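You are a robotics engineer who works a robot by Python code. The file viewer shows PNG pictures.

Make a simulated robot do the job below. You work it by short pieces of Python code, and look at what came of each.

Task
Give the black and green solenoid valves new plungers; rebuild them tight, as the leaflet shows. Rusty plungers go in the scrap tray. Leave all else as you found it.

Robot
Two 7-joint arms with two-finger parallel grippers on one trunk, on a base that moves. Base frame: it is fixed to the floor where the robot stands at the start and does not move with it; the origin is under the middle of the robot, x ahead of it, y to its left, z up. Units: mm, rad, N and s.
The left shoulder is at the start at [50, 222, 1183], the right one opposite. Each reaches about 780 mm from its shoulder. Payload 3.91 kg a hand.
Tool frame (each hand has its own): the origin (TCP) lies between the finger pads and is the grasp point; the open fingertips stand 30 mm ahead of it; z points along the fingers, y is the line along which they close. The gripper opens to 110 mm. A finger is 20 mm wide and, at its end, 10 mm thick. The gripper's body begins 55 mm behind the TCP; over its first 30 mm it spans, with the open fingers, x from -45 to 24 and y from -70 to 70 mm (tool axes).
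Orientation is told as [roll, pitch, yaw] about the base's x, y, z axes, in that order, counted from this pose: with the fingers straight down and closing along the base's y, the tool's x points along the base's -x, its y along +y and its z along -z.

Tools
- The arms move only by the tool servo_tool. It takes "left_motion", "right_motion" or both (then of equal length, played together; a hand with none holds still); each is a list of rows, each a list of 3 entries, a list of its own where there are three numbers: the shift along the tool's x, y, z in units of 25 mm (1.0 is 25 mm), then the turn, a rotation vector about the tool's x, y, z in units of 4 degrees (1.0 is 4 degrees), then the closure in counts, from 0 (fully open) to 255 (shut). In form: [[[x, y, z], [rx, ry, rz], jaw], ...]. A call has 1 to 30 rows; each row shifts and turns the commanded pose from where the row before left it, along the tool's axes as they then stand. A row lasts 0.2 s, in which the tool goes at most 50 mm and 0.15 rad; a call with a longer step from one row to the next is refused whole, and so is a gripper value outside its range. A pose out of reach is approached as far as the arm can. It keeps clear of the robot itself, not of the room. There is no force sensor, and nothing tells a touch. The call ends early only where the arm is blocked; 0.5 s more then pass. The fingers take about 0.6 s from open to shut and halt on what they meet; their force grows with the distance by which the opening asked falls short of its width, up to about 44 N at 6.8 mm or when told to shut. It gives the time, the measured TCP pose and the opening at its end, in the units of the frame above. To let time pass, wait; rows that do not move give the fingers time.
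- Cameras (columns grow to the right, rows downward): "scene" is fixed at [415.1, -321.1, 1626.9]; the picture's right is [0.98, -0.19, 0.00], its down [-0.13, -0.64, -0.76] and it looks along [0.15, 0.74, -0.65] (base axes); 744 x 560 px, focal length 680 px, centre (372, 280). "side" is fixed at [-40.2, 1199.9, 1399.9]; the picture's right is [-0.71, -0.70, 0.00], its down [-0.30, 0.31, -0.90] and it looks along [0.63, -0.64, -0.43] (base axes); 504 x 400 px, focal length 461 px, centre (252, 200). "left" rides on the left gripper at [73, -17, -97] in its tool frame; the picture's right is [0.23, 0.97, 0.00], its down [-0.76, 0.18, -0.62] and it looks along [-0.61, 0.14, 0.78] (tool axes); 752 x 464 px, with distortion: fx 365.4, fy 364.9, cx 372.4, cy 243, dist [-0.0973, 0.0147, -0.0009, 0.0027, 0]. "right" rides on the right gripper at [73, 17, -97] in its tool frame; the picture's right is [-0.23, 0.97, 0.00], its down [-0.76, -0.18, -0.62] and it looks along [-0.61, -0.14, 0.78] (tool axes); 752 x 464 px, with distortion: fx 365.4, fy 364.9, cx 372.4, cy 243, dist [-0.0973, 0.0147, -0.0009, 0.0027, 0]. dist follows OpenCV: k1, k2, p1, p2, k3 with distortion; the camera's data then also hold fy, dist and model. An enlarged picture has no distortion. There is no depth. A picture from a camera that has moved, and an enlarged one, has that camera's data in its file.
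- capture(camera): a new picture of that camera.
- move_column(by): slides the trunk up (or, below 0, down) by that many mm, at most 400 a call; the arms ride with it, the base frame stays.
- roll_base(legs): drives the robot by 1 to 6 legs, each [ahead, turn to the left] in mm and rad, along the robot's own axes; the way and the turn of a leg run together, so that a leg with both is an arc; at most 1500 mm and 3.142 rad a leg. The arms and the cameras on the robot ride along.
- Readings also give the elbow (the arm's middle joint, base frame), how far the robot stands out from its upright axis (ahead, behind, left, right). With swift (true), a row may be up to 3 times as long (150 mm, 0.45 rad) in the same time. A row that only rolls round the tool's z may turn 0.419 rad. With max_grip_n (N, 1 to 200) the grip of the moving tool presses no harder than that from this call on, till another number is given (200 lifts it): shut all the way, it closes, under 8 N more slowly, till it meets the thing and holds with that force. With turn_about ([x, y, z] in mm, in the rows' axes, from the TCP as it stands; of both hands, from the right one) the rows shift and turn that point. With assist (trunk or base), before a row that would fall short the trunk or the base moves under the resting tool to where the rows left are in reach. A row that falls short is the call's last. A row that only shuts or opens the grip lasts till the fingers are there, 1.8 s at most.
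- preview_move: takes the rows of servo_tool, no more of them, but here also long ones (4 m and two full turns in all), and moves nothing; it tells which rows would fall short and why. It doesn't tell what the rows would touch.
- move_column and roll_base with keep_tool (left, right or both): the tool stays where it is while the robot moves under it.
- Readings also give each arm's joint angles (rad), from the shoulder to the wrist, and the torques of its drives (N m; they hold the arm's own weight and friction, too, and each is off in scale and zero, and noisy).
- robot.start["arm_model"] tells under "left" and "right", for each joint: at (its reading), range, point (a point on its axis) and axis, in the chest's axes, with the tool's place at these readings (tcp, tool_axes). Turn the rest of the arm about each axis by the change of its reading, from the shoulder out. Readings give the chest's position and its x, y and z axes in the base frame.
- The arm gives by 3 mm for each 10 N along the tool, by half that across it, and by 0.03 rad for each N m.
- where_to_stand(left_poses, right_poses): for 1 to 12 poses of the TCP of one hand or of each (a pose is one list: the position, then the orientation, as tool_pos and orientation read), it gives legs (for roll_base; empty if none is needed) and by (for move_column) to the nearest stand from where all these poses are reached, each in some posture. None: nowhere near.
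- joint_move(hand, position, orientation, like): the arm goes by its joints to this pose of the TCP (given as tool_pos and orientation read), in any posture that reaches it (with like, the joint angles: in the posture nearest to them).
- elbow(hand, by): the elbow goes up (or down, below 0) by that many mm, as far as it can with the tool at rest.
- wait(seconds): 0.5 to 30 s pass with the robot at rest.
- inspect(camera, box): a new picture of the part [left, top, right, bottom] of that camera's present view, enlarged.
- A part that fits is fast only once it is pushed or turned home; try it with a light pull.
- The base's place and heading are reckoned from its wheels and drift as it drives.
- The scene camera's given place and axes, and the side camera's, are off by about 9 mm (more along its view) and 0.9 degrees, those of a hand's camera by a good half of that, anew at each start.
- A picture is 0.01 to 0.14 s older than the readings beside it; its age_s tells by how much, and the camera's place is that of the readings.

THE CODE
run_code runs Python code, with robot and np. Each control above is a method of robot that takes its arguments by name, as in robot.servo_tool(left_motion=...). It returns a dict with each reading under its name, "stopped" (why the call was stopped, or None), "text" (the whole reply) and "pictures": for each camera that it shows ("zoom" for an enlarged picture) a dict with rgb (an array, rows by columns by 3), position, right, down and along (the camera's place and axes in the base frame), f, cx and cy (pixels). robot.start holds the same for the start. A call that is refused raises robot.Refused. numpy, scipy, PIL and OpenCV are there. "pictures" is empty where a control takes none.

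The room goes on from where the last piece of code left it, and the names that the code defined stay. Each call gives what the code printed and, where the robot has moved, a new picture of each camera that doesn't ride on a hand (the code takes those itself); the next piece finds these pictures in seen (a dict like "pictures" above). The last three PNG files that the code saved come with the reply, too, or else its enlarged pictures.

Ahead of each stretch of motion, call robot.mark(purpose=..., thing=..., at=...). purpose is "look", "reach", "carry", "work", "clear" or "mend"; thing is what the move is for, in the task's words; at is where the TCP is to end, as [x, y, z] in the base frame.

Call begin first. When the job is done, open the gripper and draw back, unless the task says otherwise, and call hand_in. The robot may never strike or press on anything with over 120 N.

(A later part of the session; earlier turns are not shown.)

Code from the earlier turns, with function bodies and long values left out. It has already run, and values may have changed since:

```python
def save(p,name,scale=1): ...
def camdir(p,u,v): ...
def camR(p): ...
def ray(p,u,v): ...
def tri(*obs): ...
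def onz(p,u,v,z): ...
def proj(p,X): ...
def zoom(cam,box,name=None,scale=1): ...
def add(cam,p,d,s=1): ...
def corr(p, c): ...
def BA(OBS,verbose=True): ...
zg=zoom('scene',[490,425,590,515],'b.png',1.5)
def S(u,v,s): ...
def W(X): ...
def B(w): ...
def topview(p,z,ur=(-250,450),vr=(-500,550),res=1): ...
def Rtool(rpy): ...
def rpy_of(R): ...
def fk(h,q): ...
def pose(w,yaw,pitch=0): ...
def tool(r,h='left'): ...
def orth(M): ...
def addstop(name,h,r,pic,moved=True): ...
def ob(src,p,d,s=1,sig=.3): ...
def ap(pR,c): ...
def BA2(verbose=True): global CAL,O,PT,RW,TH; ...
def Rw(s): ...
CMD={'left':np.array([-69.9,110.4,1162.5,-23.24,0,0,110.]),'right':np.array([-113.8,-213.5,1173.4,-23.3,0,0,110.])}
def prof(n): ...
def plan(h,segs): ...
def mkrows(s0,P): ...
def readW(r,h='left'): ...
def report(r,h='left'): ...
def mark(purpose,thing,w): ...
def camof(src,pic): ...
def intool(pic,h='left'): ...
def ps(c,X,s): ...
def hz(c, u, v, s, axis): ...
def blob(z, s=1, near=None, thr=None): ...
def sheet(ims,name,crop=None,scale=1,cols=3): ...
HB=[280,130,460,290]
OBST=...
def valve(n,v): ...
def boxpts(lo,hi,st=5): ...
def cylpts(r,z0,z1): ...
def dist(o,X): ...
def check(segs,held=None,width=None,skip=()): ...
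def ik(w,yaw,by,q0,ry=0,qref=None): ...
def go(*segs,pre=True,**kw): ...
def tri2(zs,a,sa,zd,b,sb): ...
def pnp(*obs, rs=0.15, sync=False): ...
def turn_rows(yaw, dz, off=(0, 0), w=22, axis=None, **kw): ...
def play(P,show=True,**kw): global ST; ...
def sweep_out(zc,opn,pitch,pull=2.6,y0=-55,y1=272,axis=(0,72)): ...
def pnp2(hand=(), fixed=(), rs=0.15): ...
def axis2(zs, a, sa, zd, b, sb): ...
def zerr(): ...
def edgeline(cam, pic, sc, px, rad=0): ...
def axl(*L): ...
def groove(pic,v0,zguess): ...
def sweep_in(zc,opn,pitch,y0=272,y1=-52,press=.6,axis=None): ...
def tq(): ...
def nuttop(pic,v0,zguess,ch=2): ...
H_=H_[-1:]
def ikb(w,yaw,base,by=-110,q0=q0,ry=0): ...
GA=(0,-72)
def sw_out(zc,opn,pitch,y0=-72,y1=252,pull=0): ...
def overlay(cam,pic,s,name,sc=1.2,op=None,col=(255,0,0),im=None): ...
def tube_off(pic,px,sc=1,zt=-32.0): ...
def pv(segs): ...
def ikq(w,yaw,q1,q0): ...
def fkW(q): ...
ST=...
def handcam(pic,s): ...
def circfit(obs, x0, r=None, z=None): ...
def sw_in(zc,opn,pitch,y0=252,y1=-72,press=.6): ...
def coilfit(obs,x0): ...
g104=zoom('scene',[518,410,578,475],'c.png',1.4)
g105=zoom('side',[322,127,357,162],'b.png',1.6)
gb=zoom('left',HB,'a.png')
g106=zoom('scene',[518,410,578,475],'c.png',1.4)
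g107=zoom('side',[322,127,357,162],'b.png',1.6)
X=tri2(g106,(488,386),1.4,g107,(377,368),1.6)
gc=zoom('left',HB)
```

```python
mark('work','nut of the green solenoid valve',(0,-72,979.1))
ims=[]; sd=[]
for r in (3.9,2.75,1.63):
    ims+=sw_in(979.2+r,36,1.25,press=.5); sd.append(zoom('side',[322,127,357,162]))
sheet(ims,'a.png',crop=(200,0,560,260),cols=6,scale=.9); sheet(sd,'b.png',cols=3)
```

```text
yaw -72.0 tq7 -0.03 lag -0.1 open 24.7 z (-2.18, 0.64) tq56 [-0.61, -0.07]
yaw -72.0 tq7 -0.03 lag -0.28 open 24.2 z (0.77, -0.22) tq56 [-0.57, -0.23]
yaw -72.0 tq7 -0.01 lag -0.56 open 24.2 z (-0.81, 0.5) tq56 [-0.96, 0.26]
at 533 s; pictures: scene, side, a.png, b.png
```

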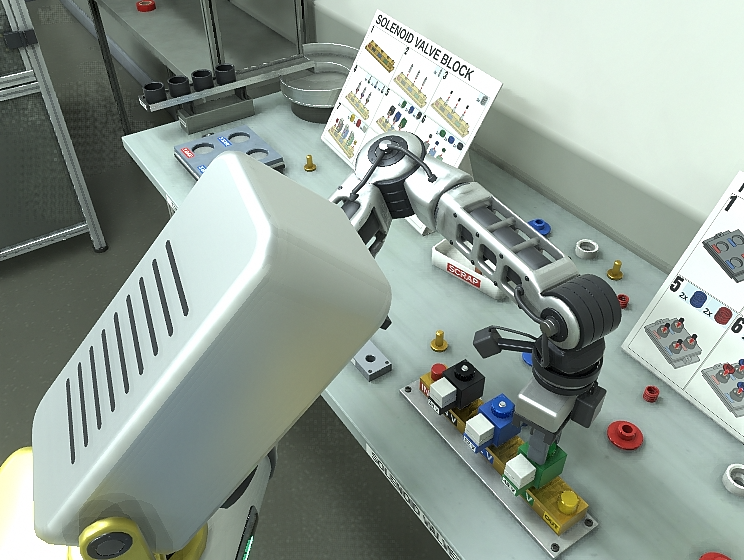

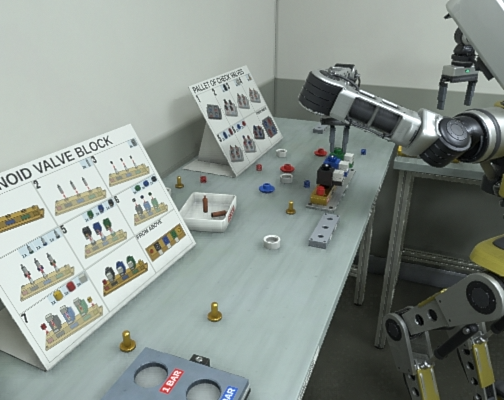

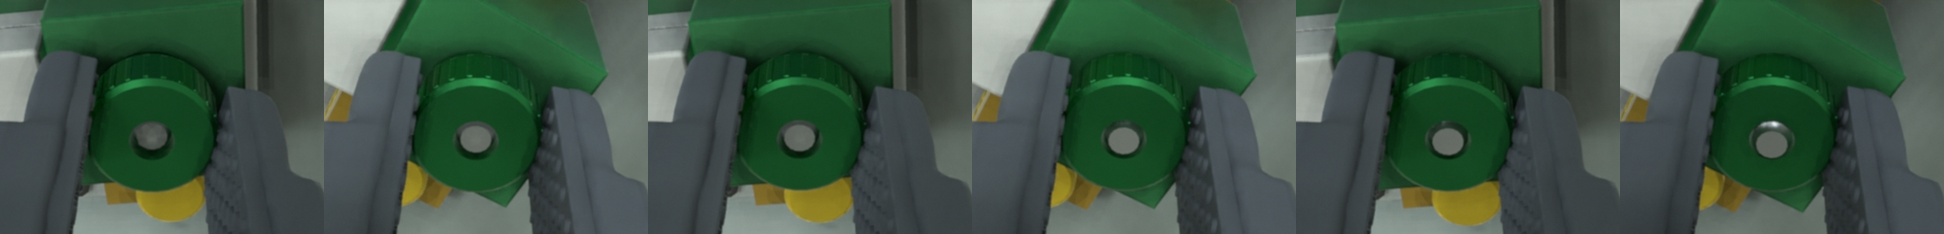

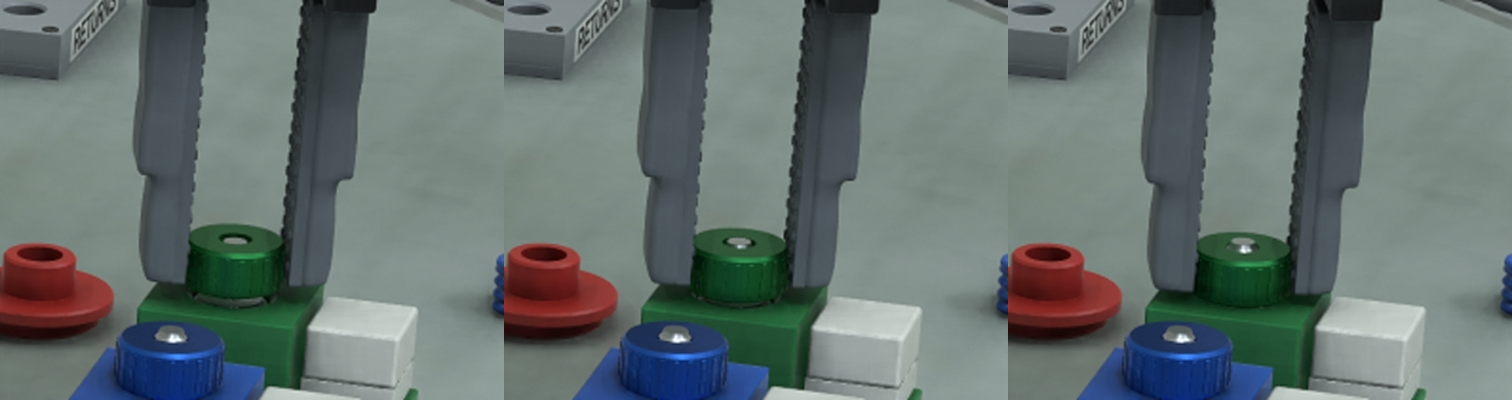

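```python
mark('work','nut of the green solenoid valve',(0,-72,979))
go(dict(op=36,z=979.6,n=2),dict(yaw=170,w=23),dict(op=0,n=1),show=False); tq(); ga=zoom('left',HB)
go(dict(yaw=30,dz=-.7,w=20),show=False); tq(); gb=zoom('left',HB); ims=[ga,gb]
go(dict(yaw=16,n=3),show=False); tq(); ims.append(zoom('left',HB))
sheet(ims,'a.png',crop=(220,20,520,300),cols=3,scale=1.7); g109=zoom('scene',[490,425,590,515],'c.png',1.2)
```

```text
yaw 170.0 tq7 0.06 lag -0.13 open 24.3 z (-0.3, -0.18) tq56 [-0.06, 0.02]
yaw 30.0 tq7 -0.05 lag -0.23 open 24.3 z (-1.5, 1.31) tq56 [-0.93, 0.29]
yaw 16.0 tq7 -0.2 lag 0.02 open 24.3 z (-1.5, 1.28) tq56 [-0.77, 0.28]
at 540 s; pictures: scene, side, a.png, c.png
```

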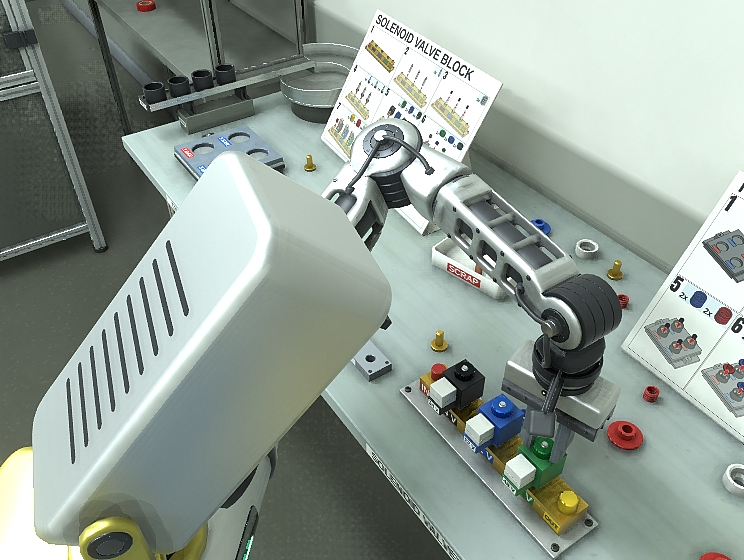

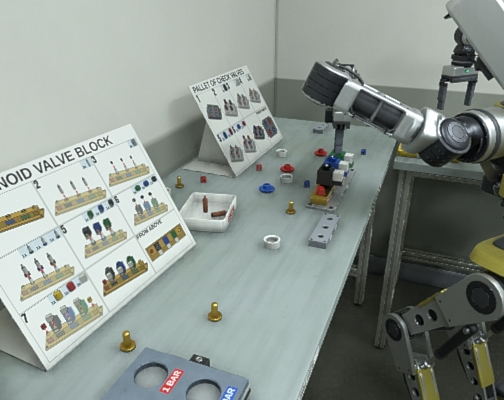

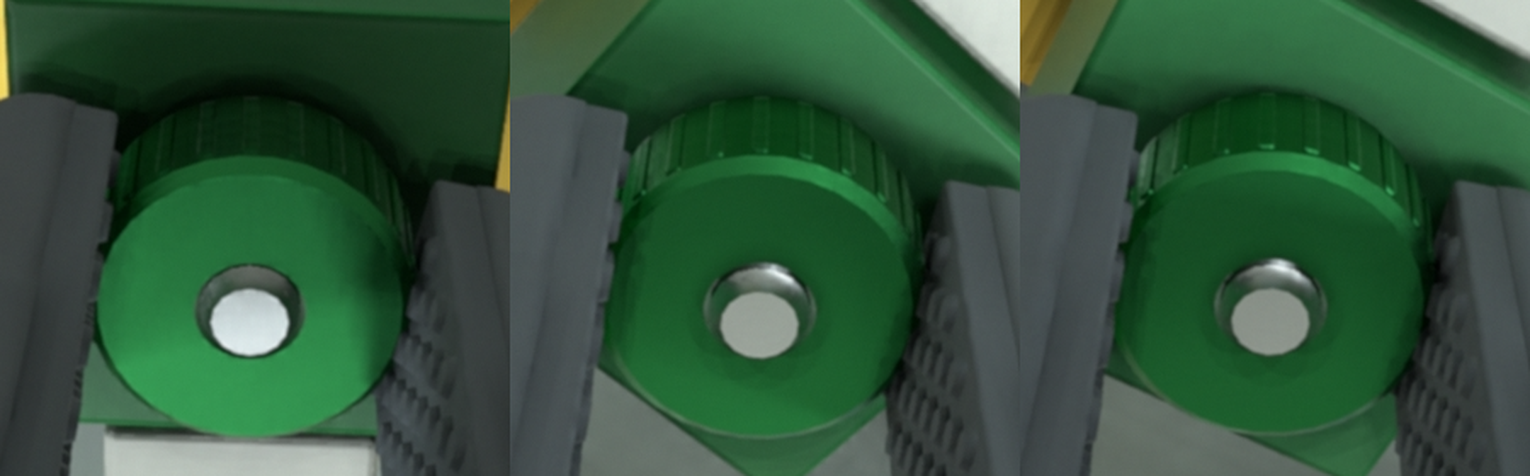

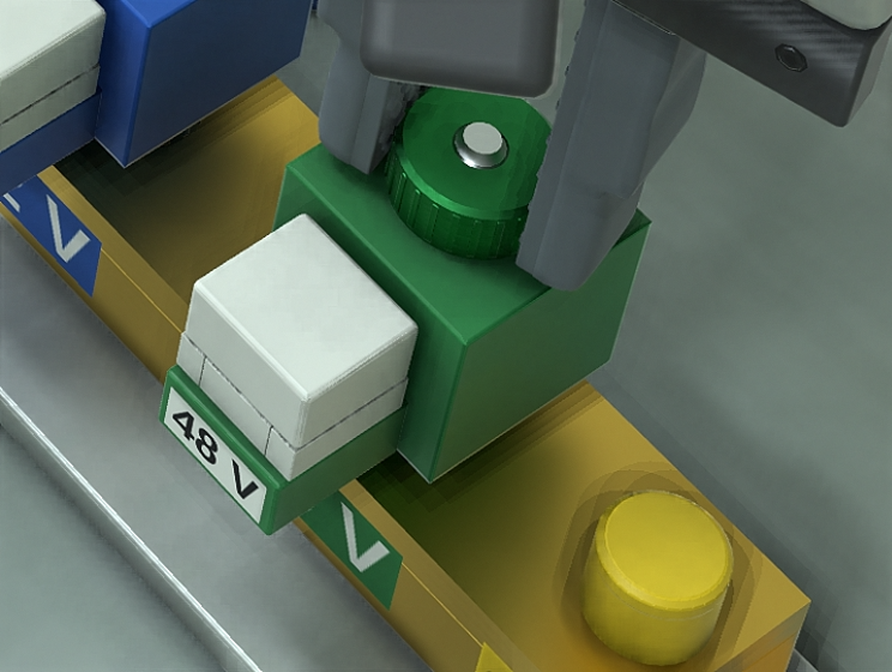

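```python
ims=ims[-1:]
go(dict(yaw=8,n=2),show=False); tq(); ims.append(zoom('left',HB))
sheet(ims,'a.png',crop=(220,20,520,300),cols=2,scale=2)
```

```text
yaw 8.0 tq7 -0.29 lag 0.05 open 24.2 z (-1.5, -0.12) tq56 [-0.5, 0.67]
at 541 s; pictures: scene, side, a.png
```

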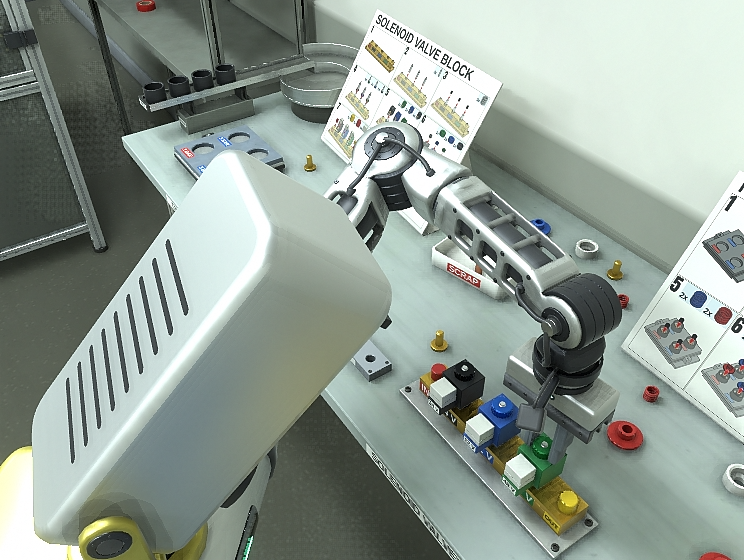

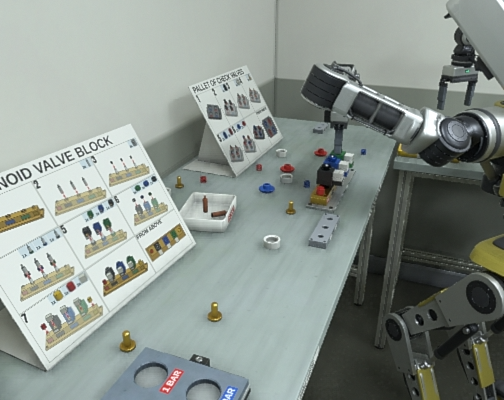

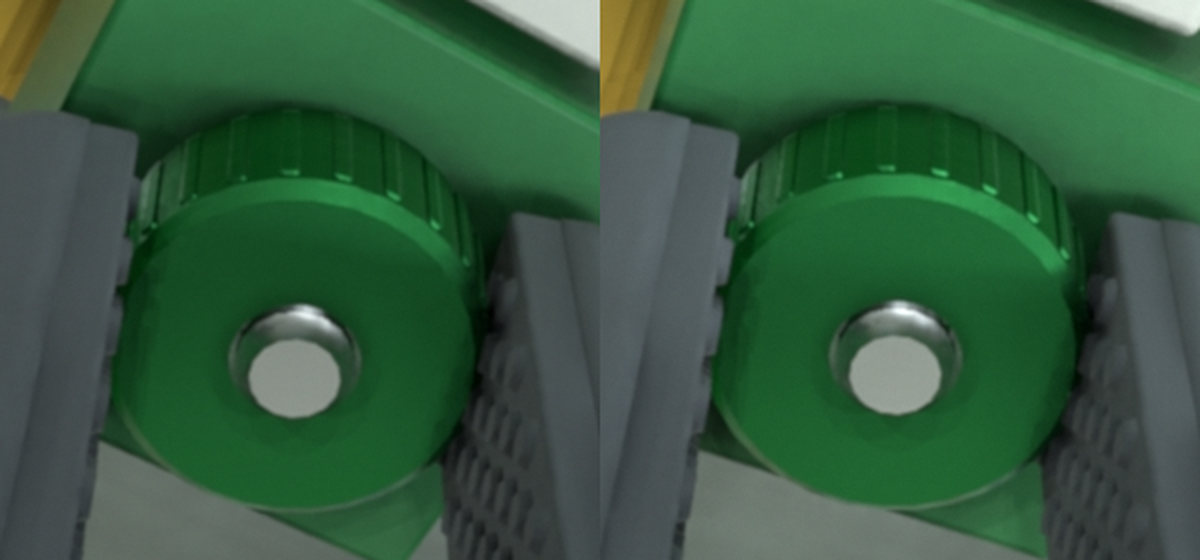

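```python
ims=ims[-1:]
go(dict(yaw=0,n=2),show=False); tq(); ims.append(zoom('left',HB))
sheet(ims,'a.png',crop=(220,20,520,300),cols=2,scale=2)
```

```text
yaw 0.0 tq7 -0.37 lag 0.38 open 24.3 z (-1.5, 0.08) tq56 [-0.57, 0.69]
at 542 s; pictures: scene, side, a.png
```

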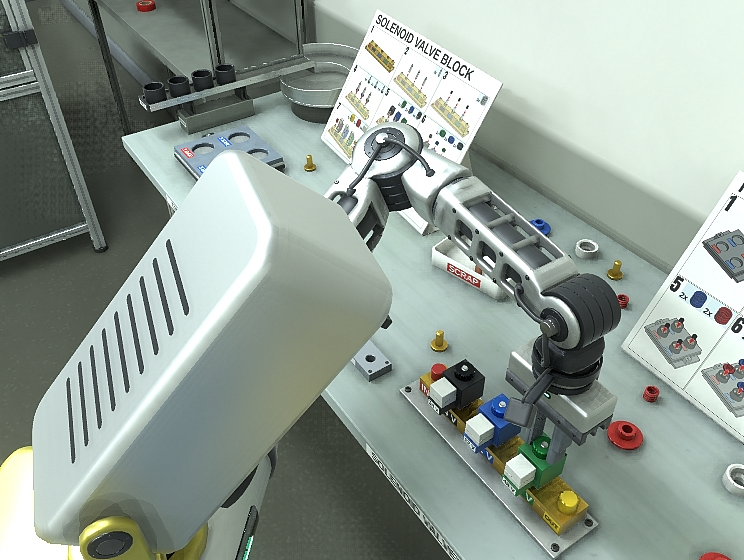

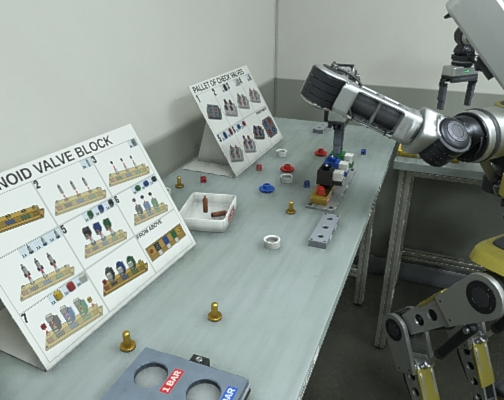

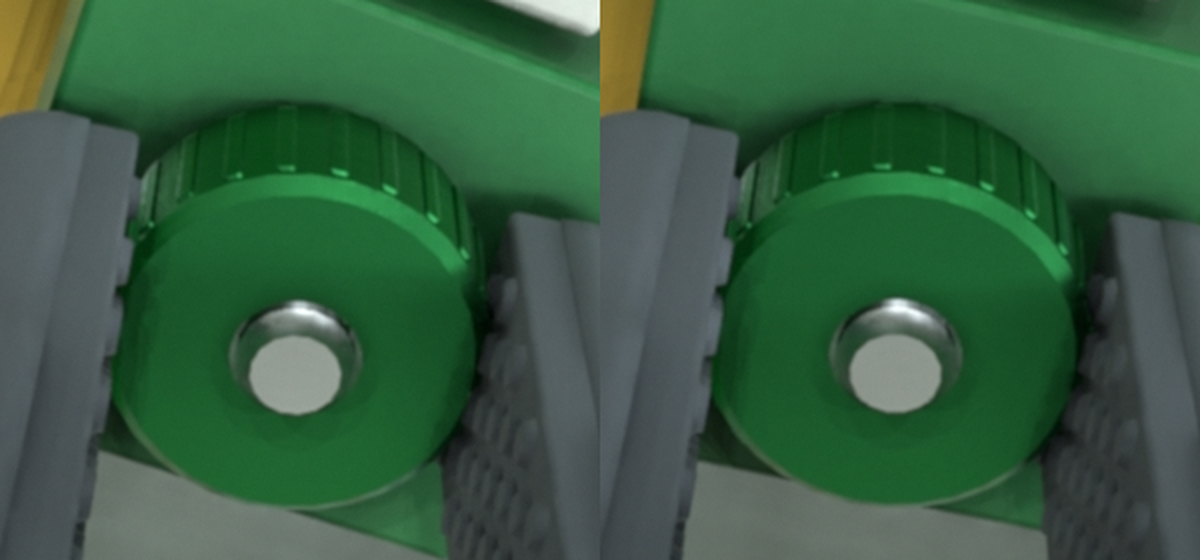

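```python
ims=ims[-1:]
go(dict(yaw=-9,n=2),show=False); tq(); ims.append(zoom('left',HB))
sheet(ims,'a.png',crop=(220,20,520,300),cols=2,scale=2)
```

```text
yaw -9.0 tq7 -0.52 lag 0.44 open 24.1 z (-0.8, 0.02) tq56 [-0.51, 0.74]
at 542 s; pictures: scene, side, a.png
```

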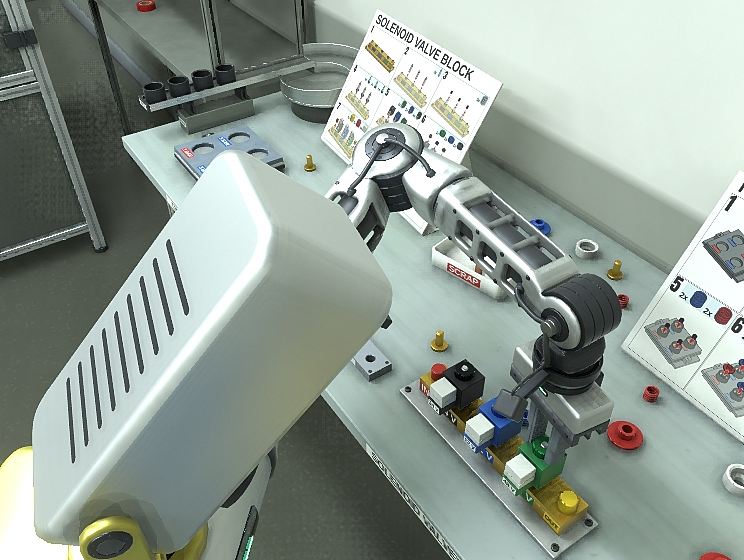

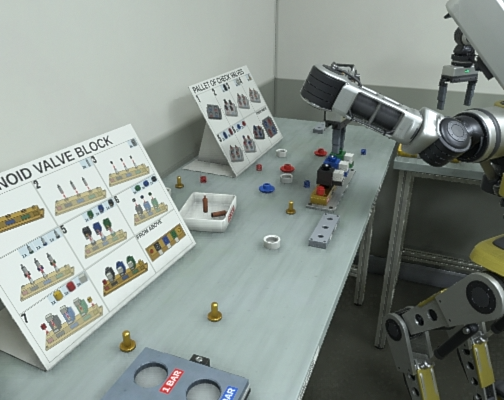

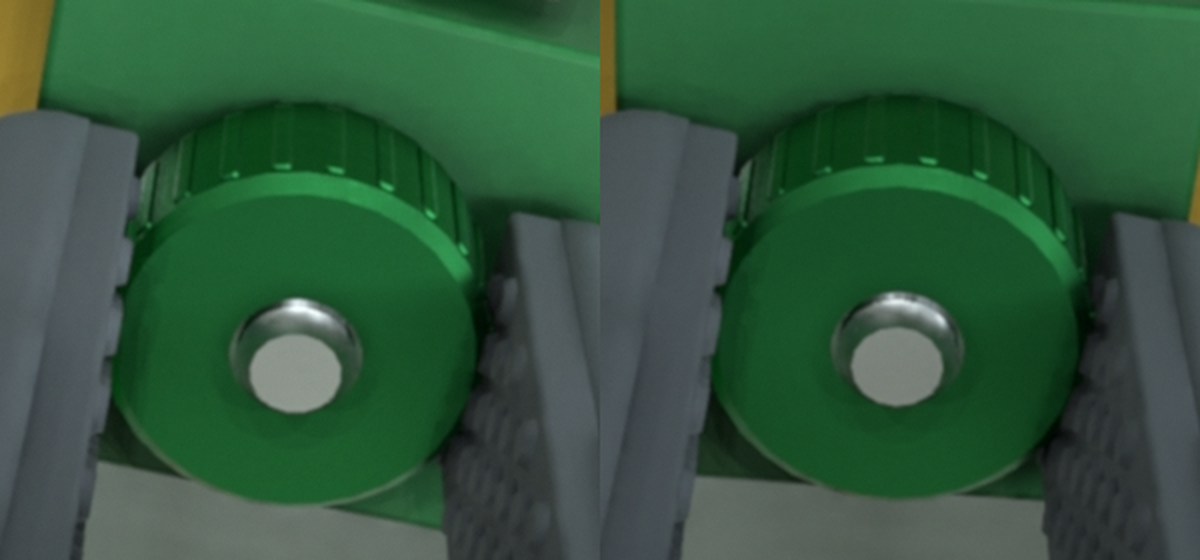

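```python
ims=ims[-1:]; za=zoom('scene',[528,432,560,462])
go(dict(yaw=-16,n=2),show=False); tq(); ims.append(zoom('left',HB)); zb=zoom('scene',[528,432,560,462])
sheet(ims,'a.png',crop=(220,20,520,300),cols=2,scale=2); sheet([za,zb],'b.png',cols=2)
```

```text
yaw -16.0 tq7 -0.43 lag 0.45 open 24.8 z (-0.4, 0.21) tq56 [0.11, 0.58]
at 543 s; pictures: scene, side, a.png, b.png
```

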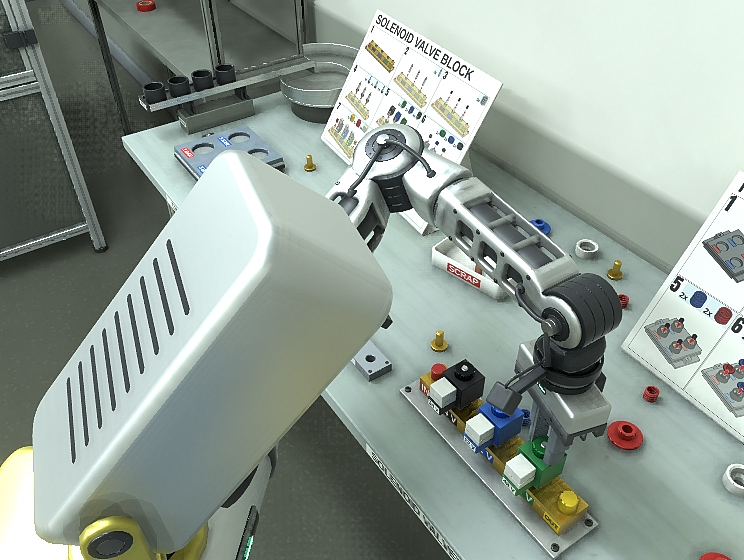

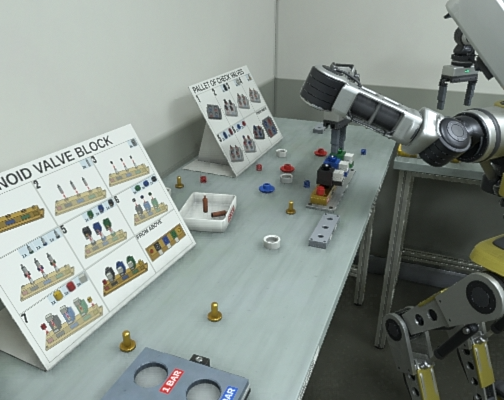

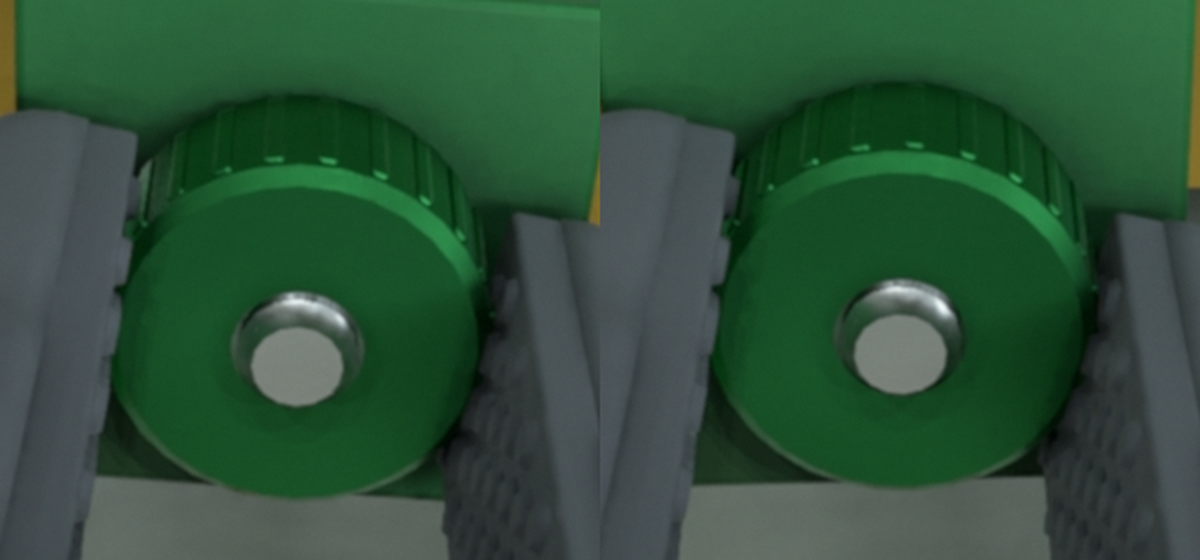

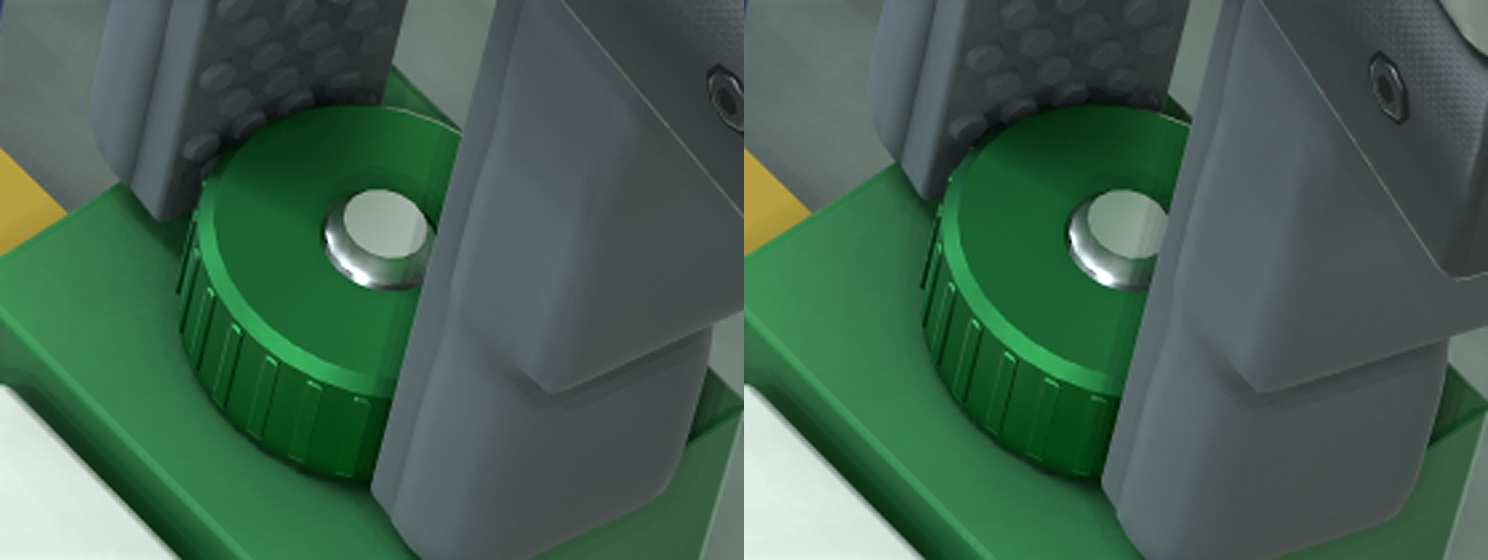

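```python
import linecache
keys=sorted([k for k in linecache.cache if k.startswith('code')],key=lambda k:int(k[4:]))
hit=[k for k in keys if 'nut of the black' in ''.join(linecache.cache[k][2])]
print(hit,keys[-1])
i0=int(hit[-1][4:])
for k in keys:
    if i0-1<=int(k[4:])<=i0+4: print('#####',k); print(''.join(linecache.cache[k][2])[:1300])
```

```text
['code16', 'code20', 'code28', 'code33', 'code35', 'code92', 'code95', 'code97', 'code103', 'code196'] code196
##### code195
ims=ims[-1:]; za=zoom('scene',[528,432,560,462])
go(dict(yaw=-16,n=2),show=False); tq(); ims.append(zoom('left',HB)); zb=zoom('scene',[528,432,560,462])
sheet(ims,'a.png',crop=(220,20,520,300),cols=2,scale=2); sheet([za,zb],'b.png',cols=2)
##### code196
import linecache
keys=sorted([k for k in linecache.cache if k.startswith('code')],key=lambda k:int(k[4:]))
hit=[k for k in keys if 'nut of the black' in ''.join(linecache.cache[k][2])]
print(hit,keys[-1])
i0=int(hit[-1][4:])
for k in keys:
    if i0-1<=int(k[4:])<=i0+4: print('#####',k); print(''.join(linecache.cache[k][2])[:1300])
at 543 s; pictures: none, as the robot has not moved
```

```python
print(len(H_))
def br(p): 
    q=dict(p); q['rgb']=(255*(p['rgb']/255.)**.5).astype('u1'); return q
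sheet([br(h) for h in H_],'a.png',crop=(230,30,510,300),scale=1.9,cols=3)
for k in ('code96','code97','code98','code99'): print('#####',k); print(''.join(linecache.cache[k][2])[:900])
```

```text
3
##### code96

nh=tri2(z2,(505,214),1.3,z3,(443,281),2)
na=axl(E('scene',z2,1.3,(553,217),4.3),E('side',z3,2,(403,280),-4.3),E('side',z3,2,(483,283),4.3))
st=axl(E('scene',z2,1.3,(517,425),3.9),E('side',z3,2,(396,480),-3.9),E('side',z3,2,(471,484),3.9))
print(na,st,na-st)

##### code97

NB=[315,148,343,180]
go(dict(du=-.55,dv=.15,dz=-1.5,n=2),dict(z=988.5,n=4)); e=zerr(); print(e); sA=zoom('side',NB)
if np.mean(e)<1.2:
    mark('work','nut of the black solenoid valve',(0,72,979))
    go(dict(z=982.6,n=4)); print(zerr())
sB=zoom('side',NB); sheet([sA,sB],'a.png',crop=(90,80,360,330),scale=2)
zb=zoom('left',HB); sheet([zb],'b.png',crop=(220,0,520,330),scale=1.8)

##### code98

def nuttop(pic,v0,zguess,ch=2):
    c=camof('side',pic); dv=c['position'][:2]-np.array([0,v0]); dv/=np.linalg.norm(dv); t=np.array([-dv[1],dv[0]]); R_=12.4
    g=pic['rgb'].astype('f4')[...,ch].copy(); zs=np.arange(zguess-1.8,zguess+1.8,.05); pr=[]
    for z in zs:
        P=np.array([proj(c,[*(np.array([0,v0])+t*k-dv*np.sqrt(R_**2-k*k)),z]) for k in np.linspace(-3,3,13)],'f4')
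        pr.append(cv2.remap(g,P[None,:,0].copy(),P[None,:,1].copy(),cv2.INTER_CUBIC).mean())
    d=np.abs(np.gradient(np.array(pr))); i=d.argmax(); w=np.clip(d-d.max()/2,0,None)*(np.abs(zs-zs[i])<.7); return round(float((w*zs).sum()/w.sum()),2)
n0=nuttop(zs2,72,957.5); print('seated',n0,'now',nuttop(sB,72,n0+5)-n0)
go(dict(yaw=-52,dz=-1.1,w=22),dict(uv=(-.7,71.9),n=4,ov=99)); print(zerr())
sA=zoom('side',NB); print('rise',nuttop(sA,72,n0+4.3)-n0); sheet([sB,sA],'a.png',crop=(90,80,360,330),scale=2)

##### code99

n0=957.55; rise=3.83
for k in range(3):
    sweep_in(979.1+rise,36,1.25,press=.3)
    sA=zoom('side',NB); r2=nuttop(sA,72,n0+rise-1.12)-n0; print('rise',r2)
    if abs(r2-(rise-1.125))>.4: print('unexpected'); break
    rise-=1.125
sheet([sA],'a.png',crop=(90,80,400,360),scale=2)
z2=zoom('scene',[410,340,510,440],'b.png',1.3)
at 543 s; pictures: a.png
```

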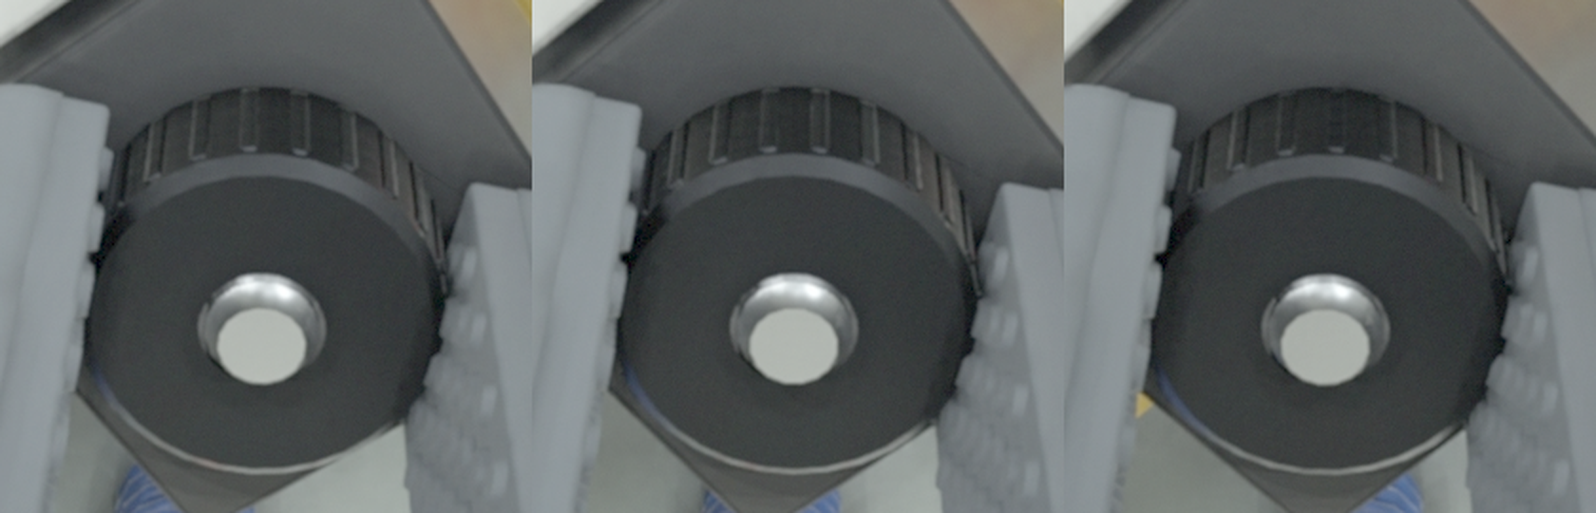

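```python
mark('clear','nut of the green solenoid valve',(0,-72,1008))
go(dict(op=42,n=1),show=False)
valve('g',-72); OBST.pop('gtube',None)
KA=(0,72)
segs=[dict(z=1010,n=4),dict(uv=KA,yaw=30,ov=1),dict(z=1002,n=2,ov=2)]
check(segs); pv(segs+[dict(z=978.6,n=3),dict(yaw=-25,n=8)]); print(plan('left',segs)[:,:4].round(0).tolist())
mark('reach','nut of the black solenoid valve',(0,72,978.8))
go(*segs); print(zerr())
k1=zoom('left',[230,60,520,300],'a.png',1.4); k2=zoom('side',[305,135,360,190],'b.png',1.6); k3=zoom('scene',[490,425,590,515]); sheet([zg,k3],'c.png',cols=2)
```

```text
rows 12 max step 24.0 7.7 near: {('fing', 'gcoil'): 4.9, ('fing', 'gplug'): 8.8, ('fing', 'gnut'): 7.6}
23 every row is in reach
[[0.0, -72.0, 982.0, -16.0], [0.0, -72.0, 994.0, -16.0], [0.0, -72.0, 1007.0, -16.0], [0.0, -70.0, 1010.0, -15.0], [0.0, -58.0, 1010.0, -11.0], [0.0, -36.0, 1010.0, -4.0], [0.0, -12.0, 1010.0, 3.0], [0.0, 12.0, 1010.0, 11.0], [0.0, 36.0, 1010.0, 18.0], [0.0, 58.0, 1010.0, 25.0], [0.0, 70.0, 1006.0, 29.0], [0.0, 72.0, 1002.0, 30.0]]
left cmd [   0.   72. 1002.   30.    0.    0.   42.] | err [ 1.78 -0.76 -1.8 ] rot [-0.22 -0.19 -0.35] open 41.6 stopped None
   q [-0.45  1.62  0.88  2.19 -1.28  1.88 -1.21] tq [ 4.68  7.67  4.57 -1.66 -0.09  0.06 -0.01] chest [244.5, -0.6, 1071.7]
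(-1.8, -1.7)
at 547 s; pictures: scene, side, a.png, b.png, c.png
```

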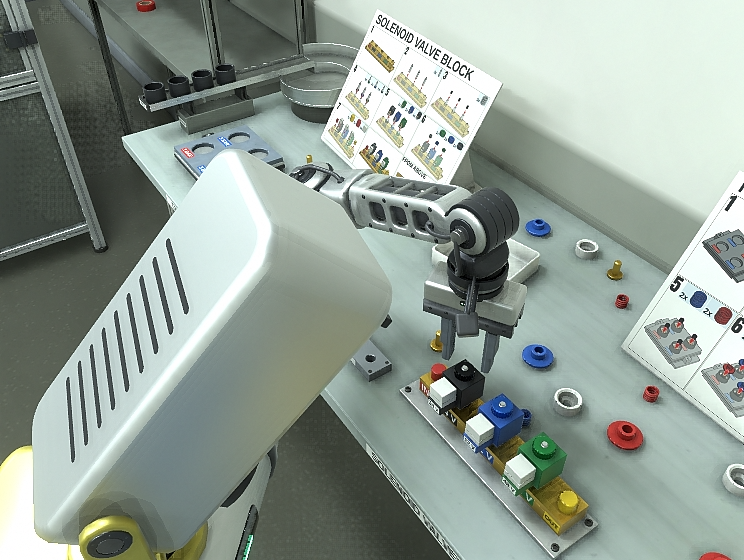

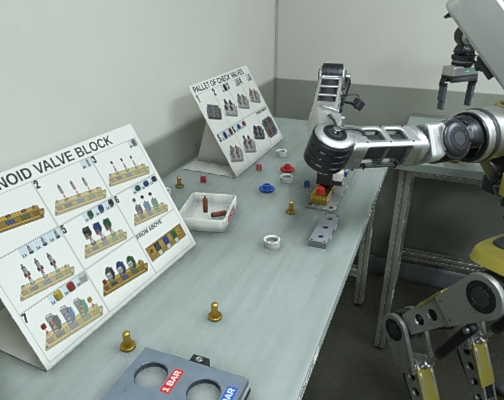

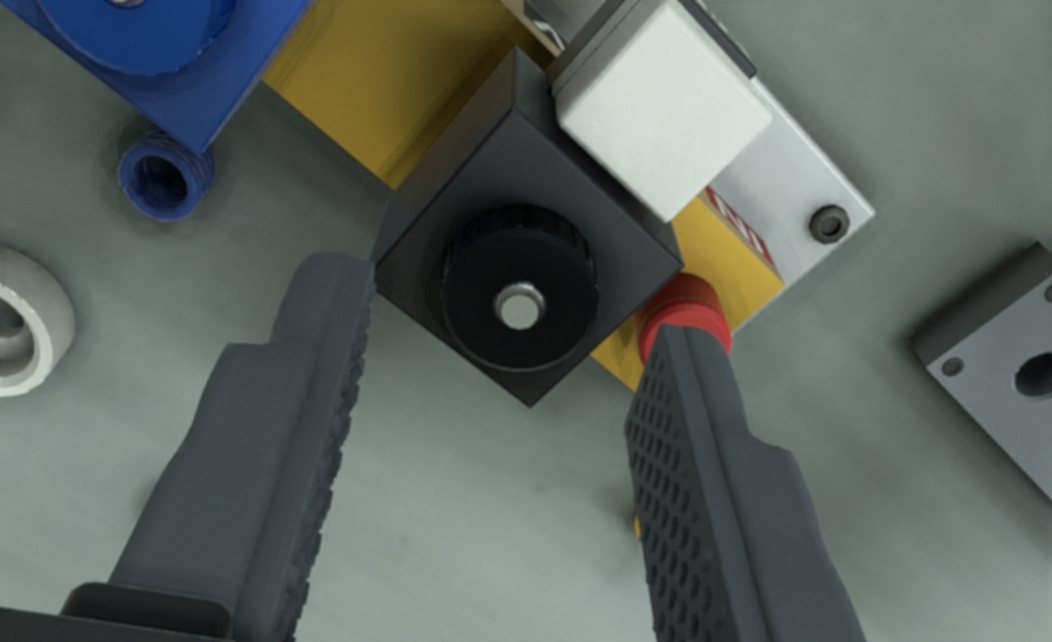

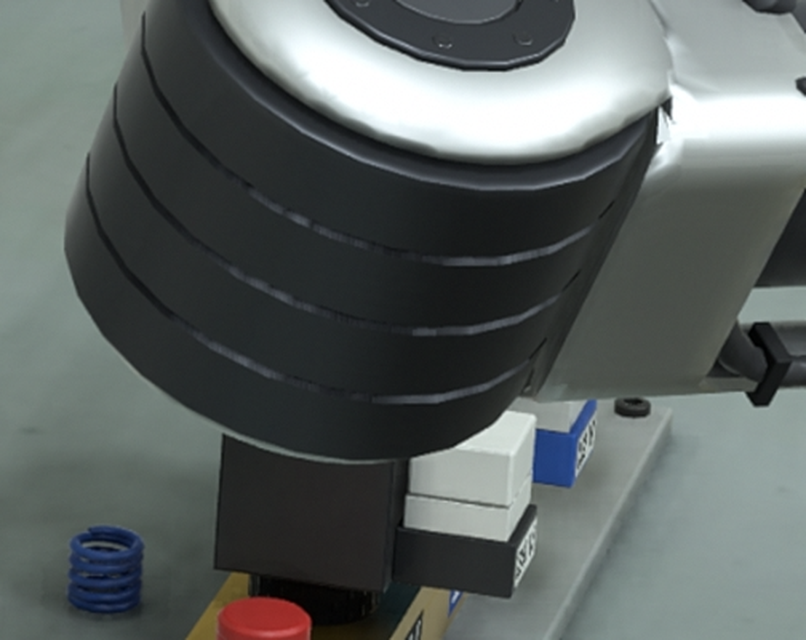

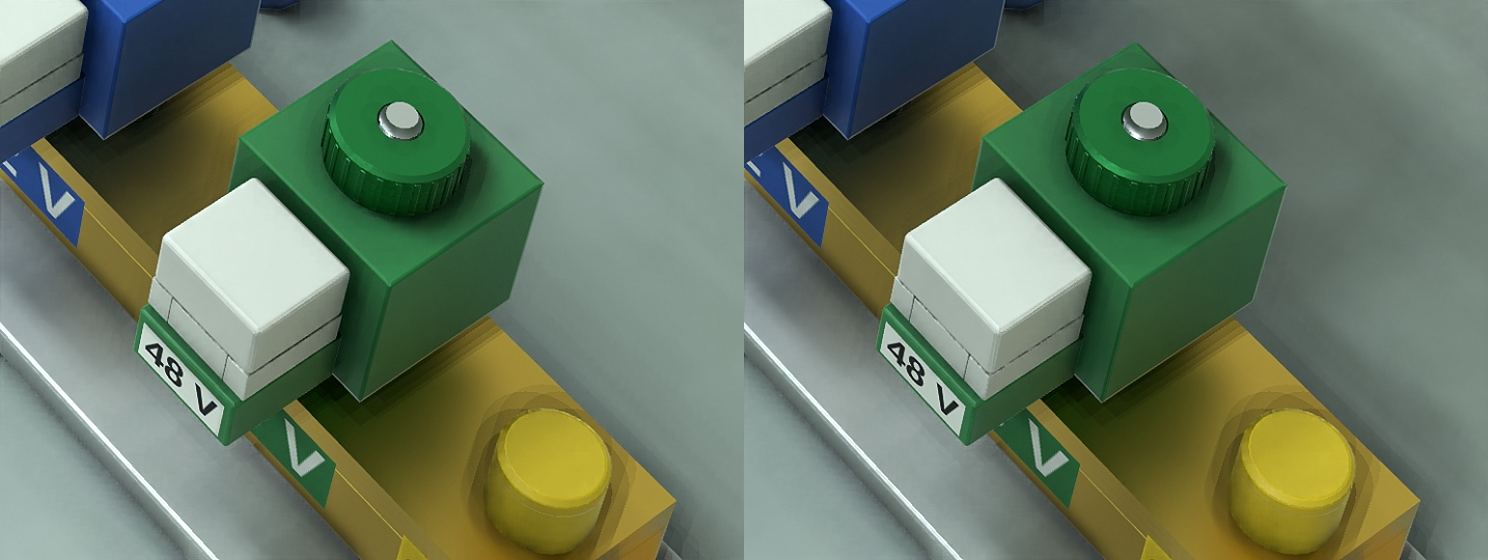

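```python
print(W(ST['left_elbow']))
k4=zoom('scene',[425,335,510,410],'c.png',1.4)
s=pnp2(hand=[(k1,1.4,{'kS':(519,311),'s1':(829,226),'r2':(952,366),(20,20,945.5):(201,153),'cBI':(531,407),'cFI':(683,265),'cFO':(514,107)})])
```

```text
[ -58.55  334.08 1094.4 ]
true [   1.57   70.99 1002.     29.68   -0.28    0.08] off [ 1.57 -1.01 -0.   -0.32 -0.28  0.08] res [0.36 0.38 0.05 0.18 0.68 0.16 0.21]
at 547 s; pictures: c.png
```

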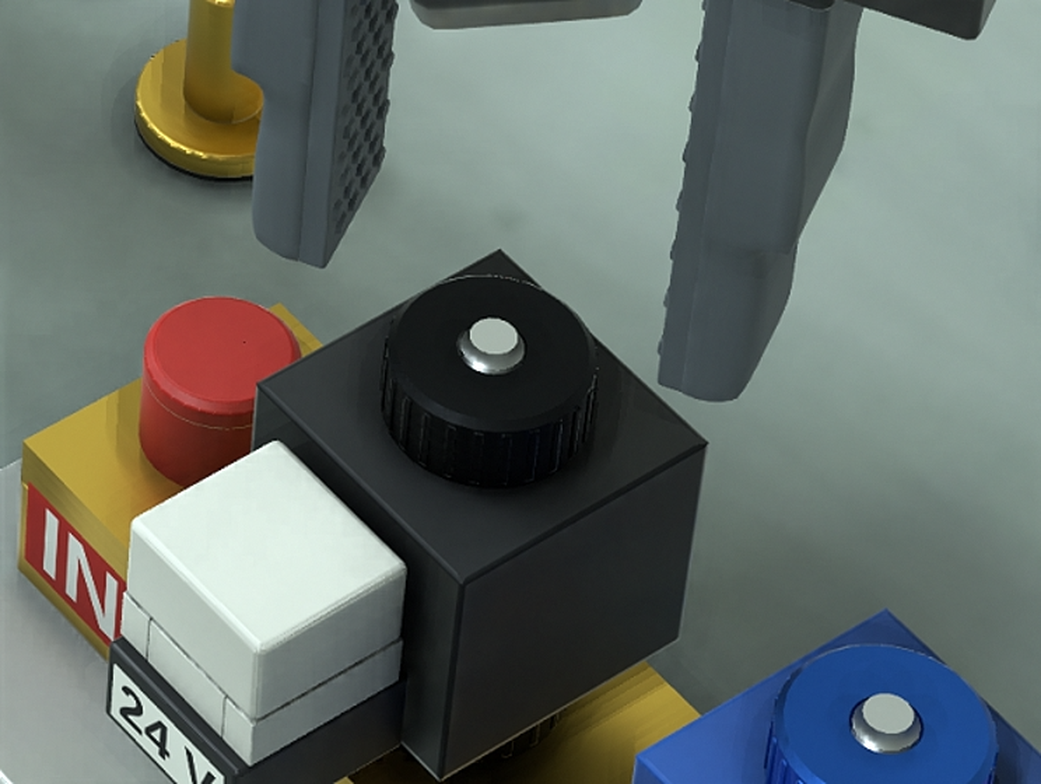

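```python
s=pnp2(hand=[(k1,1.4,{'kS':(519,311),'s1':(829,226),'r2':(952,366),(20,20,945.5):(201,153),'cBI':(531,407),'cFI':(683,265),'cFO':(514,107)})],fixed=[('scene',k4,1.4,{(1,1):(324,267),(-1,1):(381,162),(1,-1):(658,383)})])
CMD['left'][:3]=s[:3]
go(dict(uv=KA,n=2),dict(z=978.9,op=36,n=4,ov=1),show=False); print(zerr()); ka=zoom('left',HB)
go(dict(op=0,n=1),max_grip_n=200,show=False); tq(); kb=zoom('left',HB); NZ=[448,356,480,386]; za=zoom('scene',NZ)
mark('work','nut of the black solenoid valve',(0,72,978.8))
go(dict(dyaw=-8,n=2),show=False); tq(); kc=zoom('left',HB); zb=zoom('scene',NZ)
sheet([br(p) for p in (ka,kb,kc)],'a.png',crop=(220,20,520,300),cols=3,scale=1.7); sheet([br(za),br(zb)],'b.png',cols=2)
```

```text
true [   1.64   70.99 1001.66   29.7    -0.23    0.05] off [ 1.64 -1.01 -0.34 -0.3  -0.23  0.05] res [0.33 0.41 0.02 0.18 0.7  0.21 0.22 0.07 0.1  0.27]
(-0.1, -0.3)
yaw 30.0 tq7 0.01 lag -0.17 open 24.0 z (0.5, -0.29) tq56 [0.24, 1.01]
yaw 22.0 tq7 -0.36 lag 0.84 open 24.0 z (0.5, -0.36) tq56 [0.77, 0.68]
at 550 s; pictures: scene, side, a.png, b.png
```

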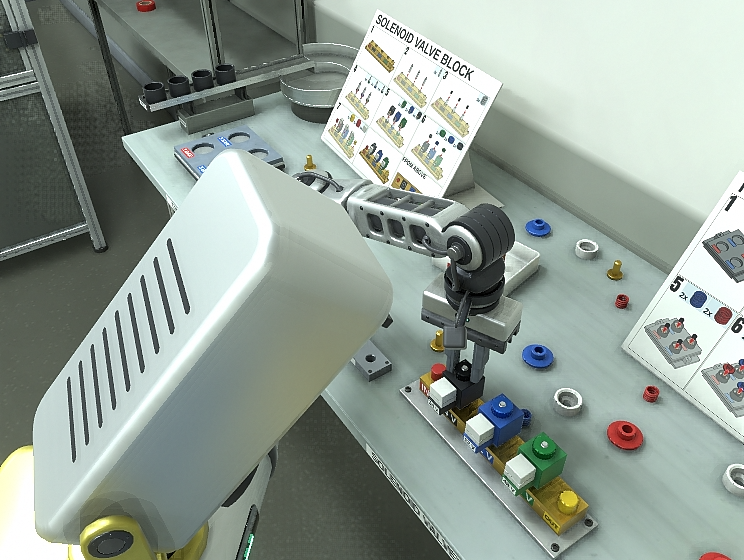

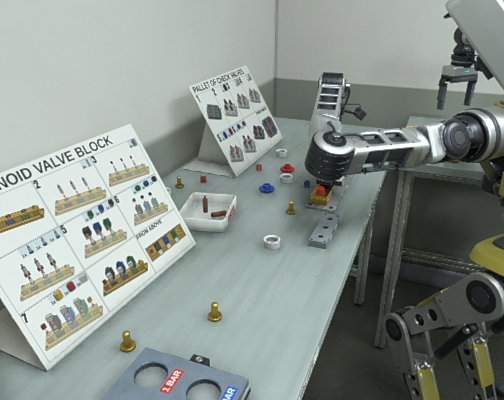

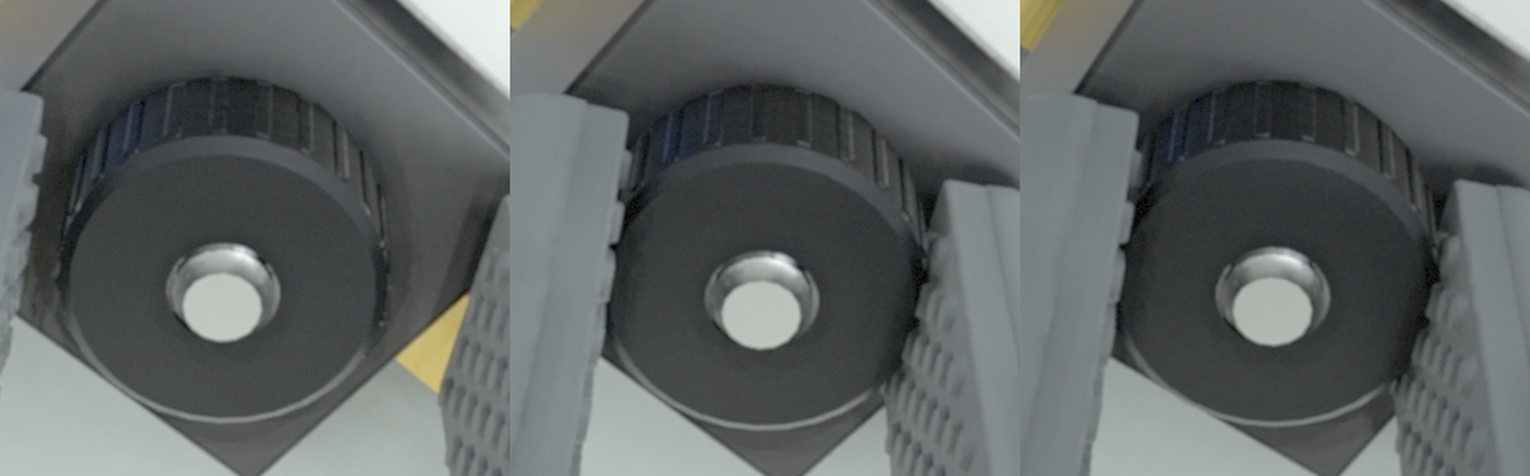

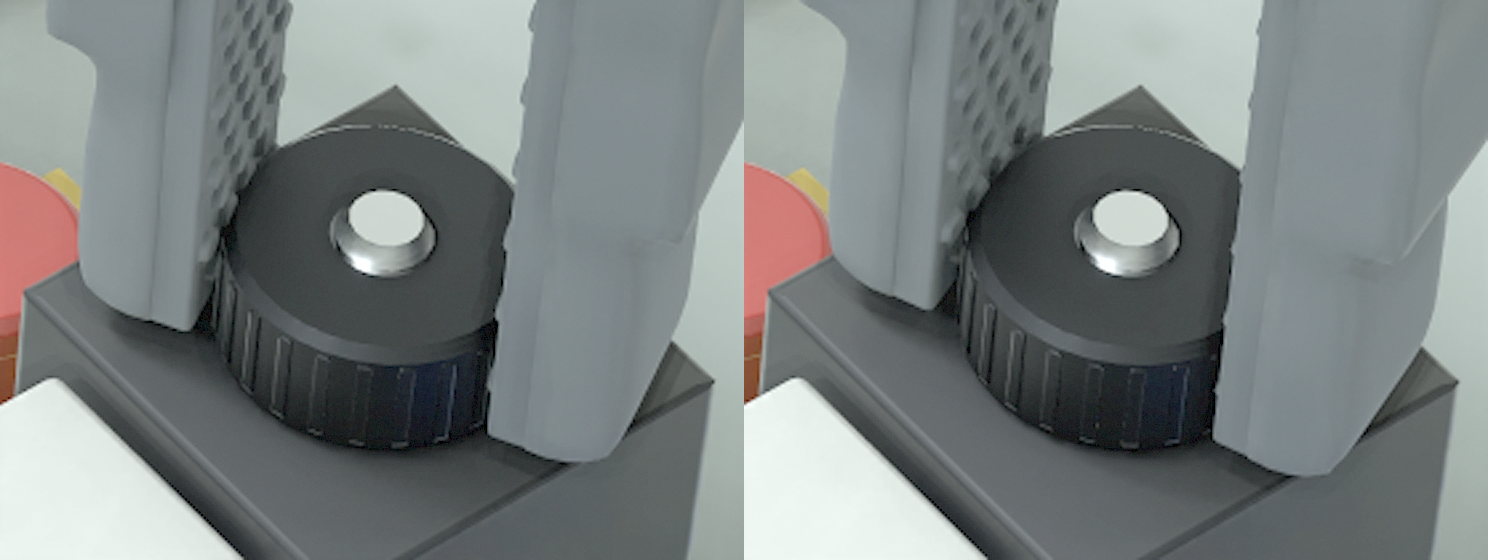

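```python
Z=[zb]
for k in range(2):
    go(dict(dyaw=-8,n=2),show=False); t=tq(); Z.append(zoom('scene',NZ))
    if t<-.55: break
sheet([br(z) for z in Z],'b.png',crop=(170,100,570,480),cols=3,scale=1.4)
```

```text
yaw 14.0 tq7 -0.51 lag 0.99 open 24.1 z (0.5, -0.48) tq56 [0.35, 1.15]
yaw 6.0 tq7 -0.49 lag 0.96 open 24.2 z (0.5, 0.01) tq56 [0.2, 1.3]
at 551 s; pictures: scene, side, b.png
```

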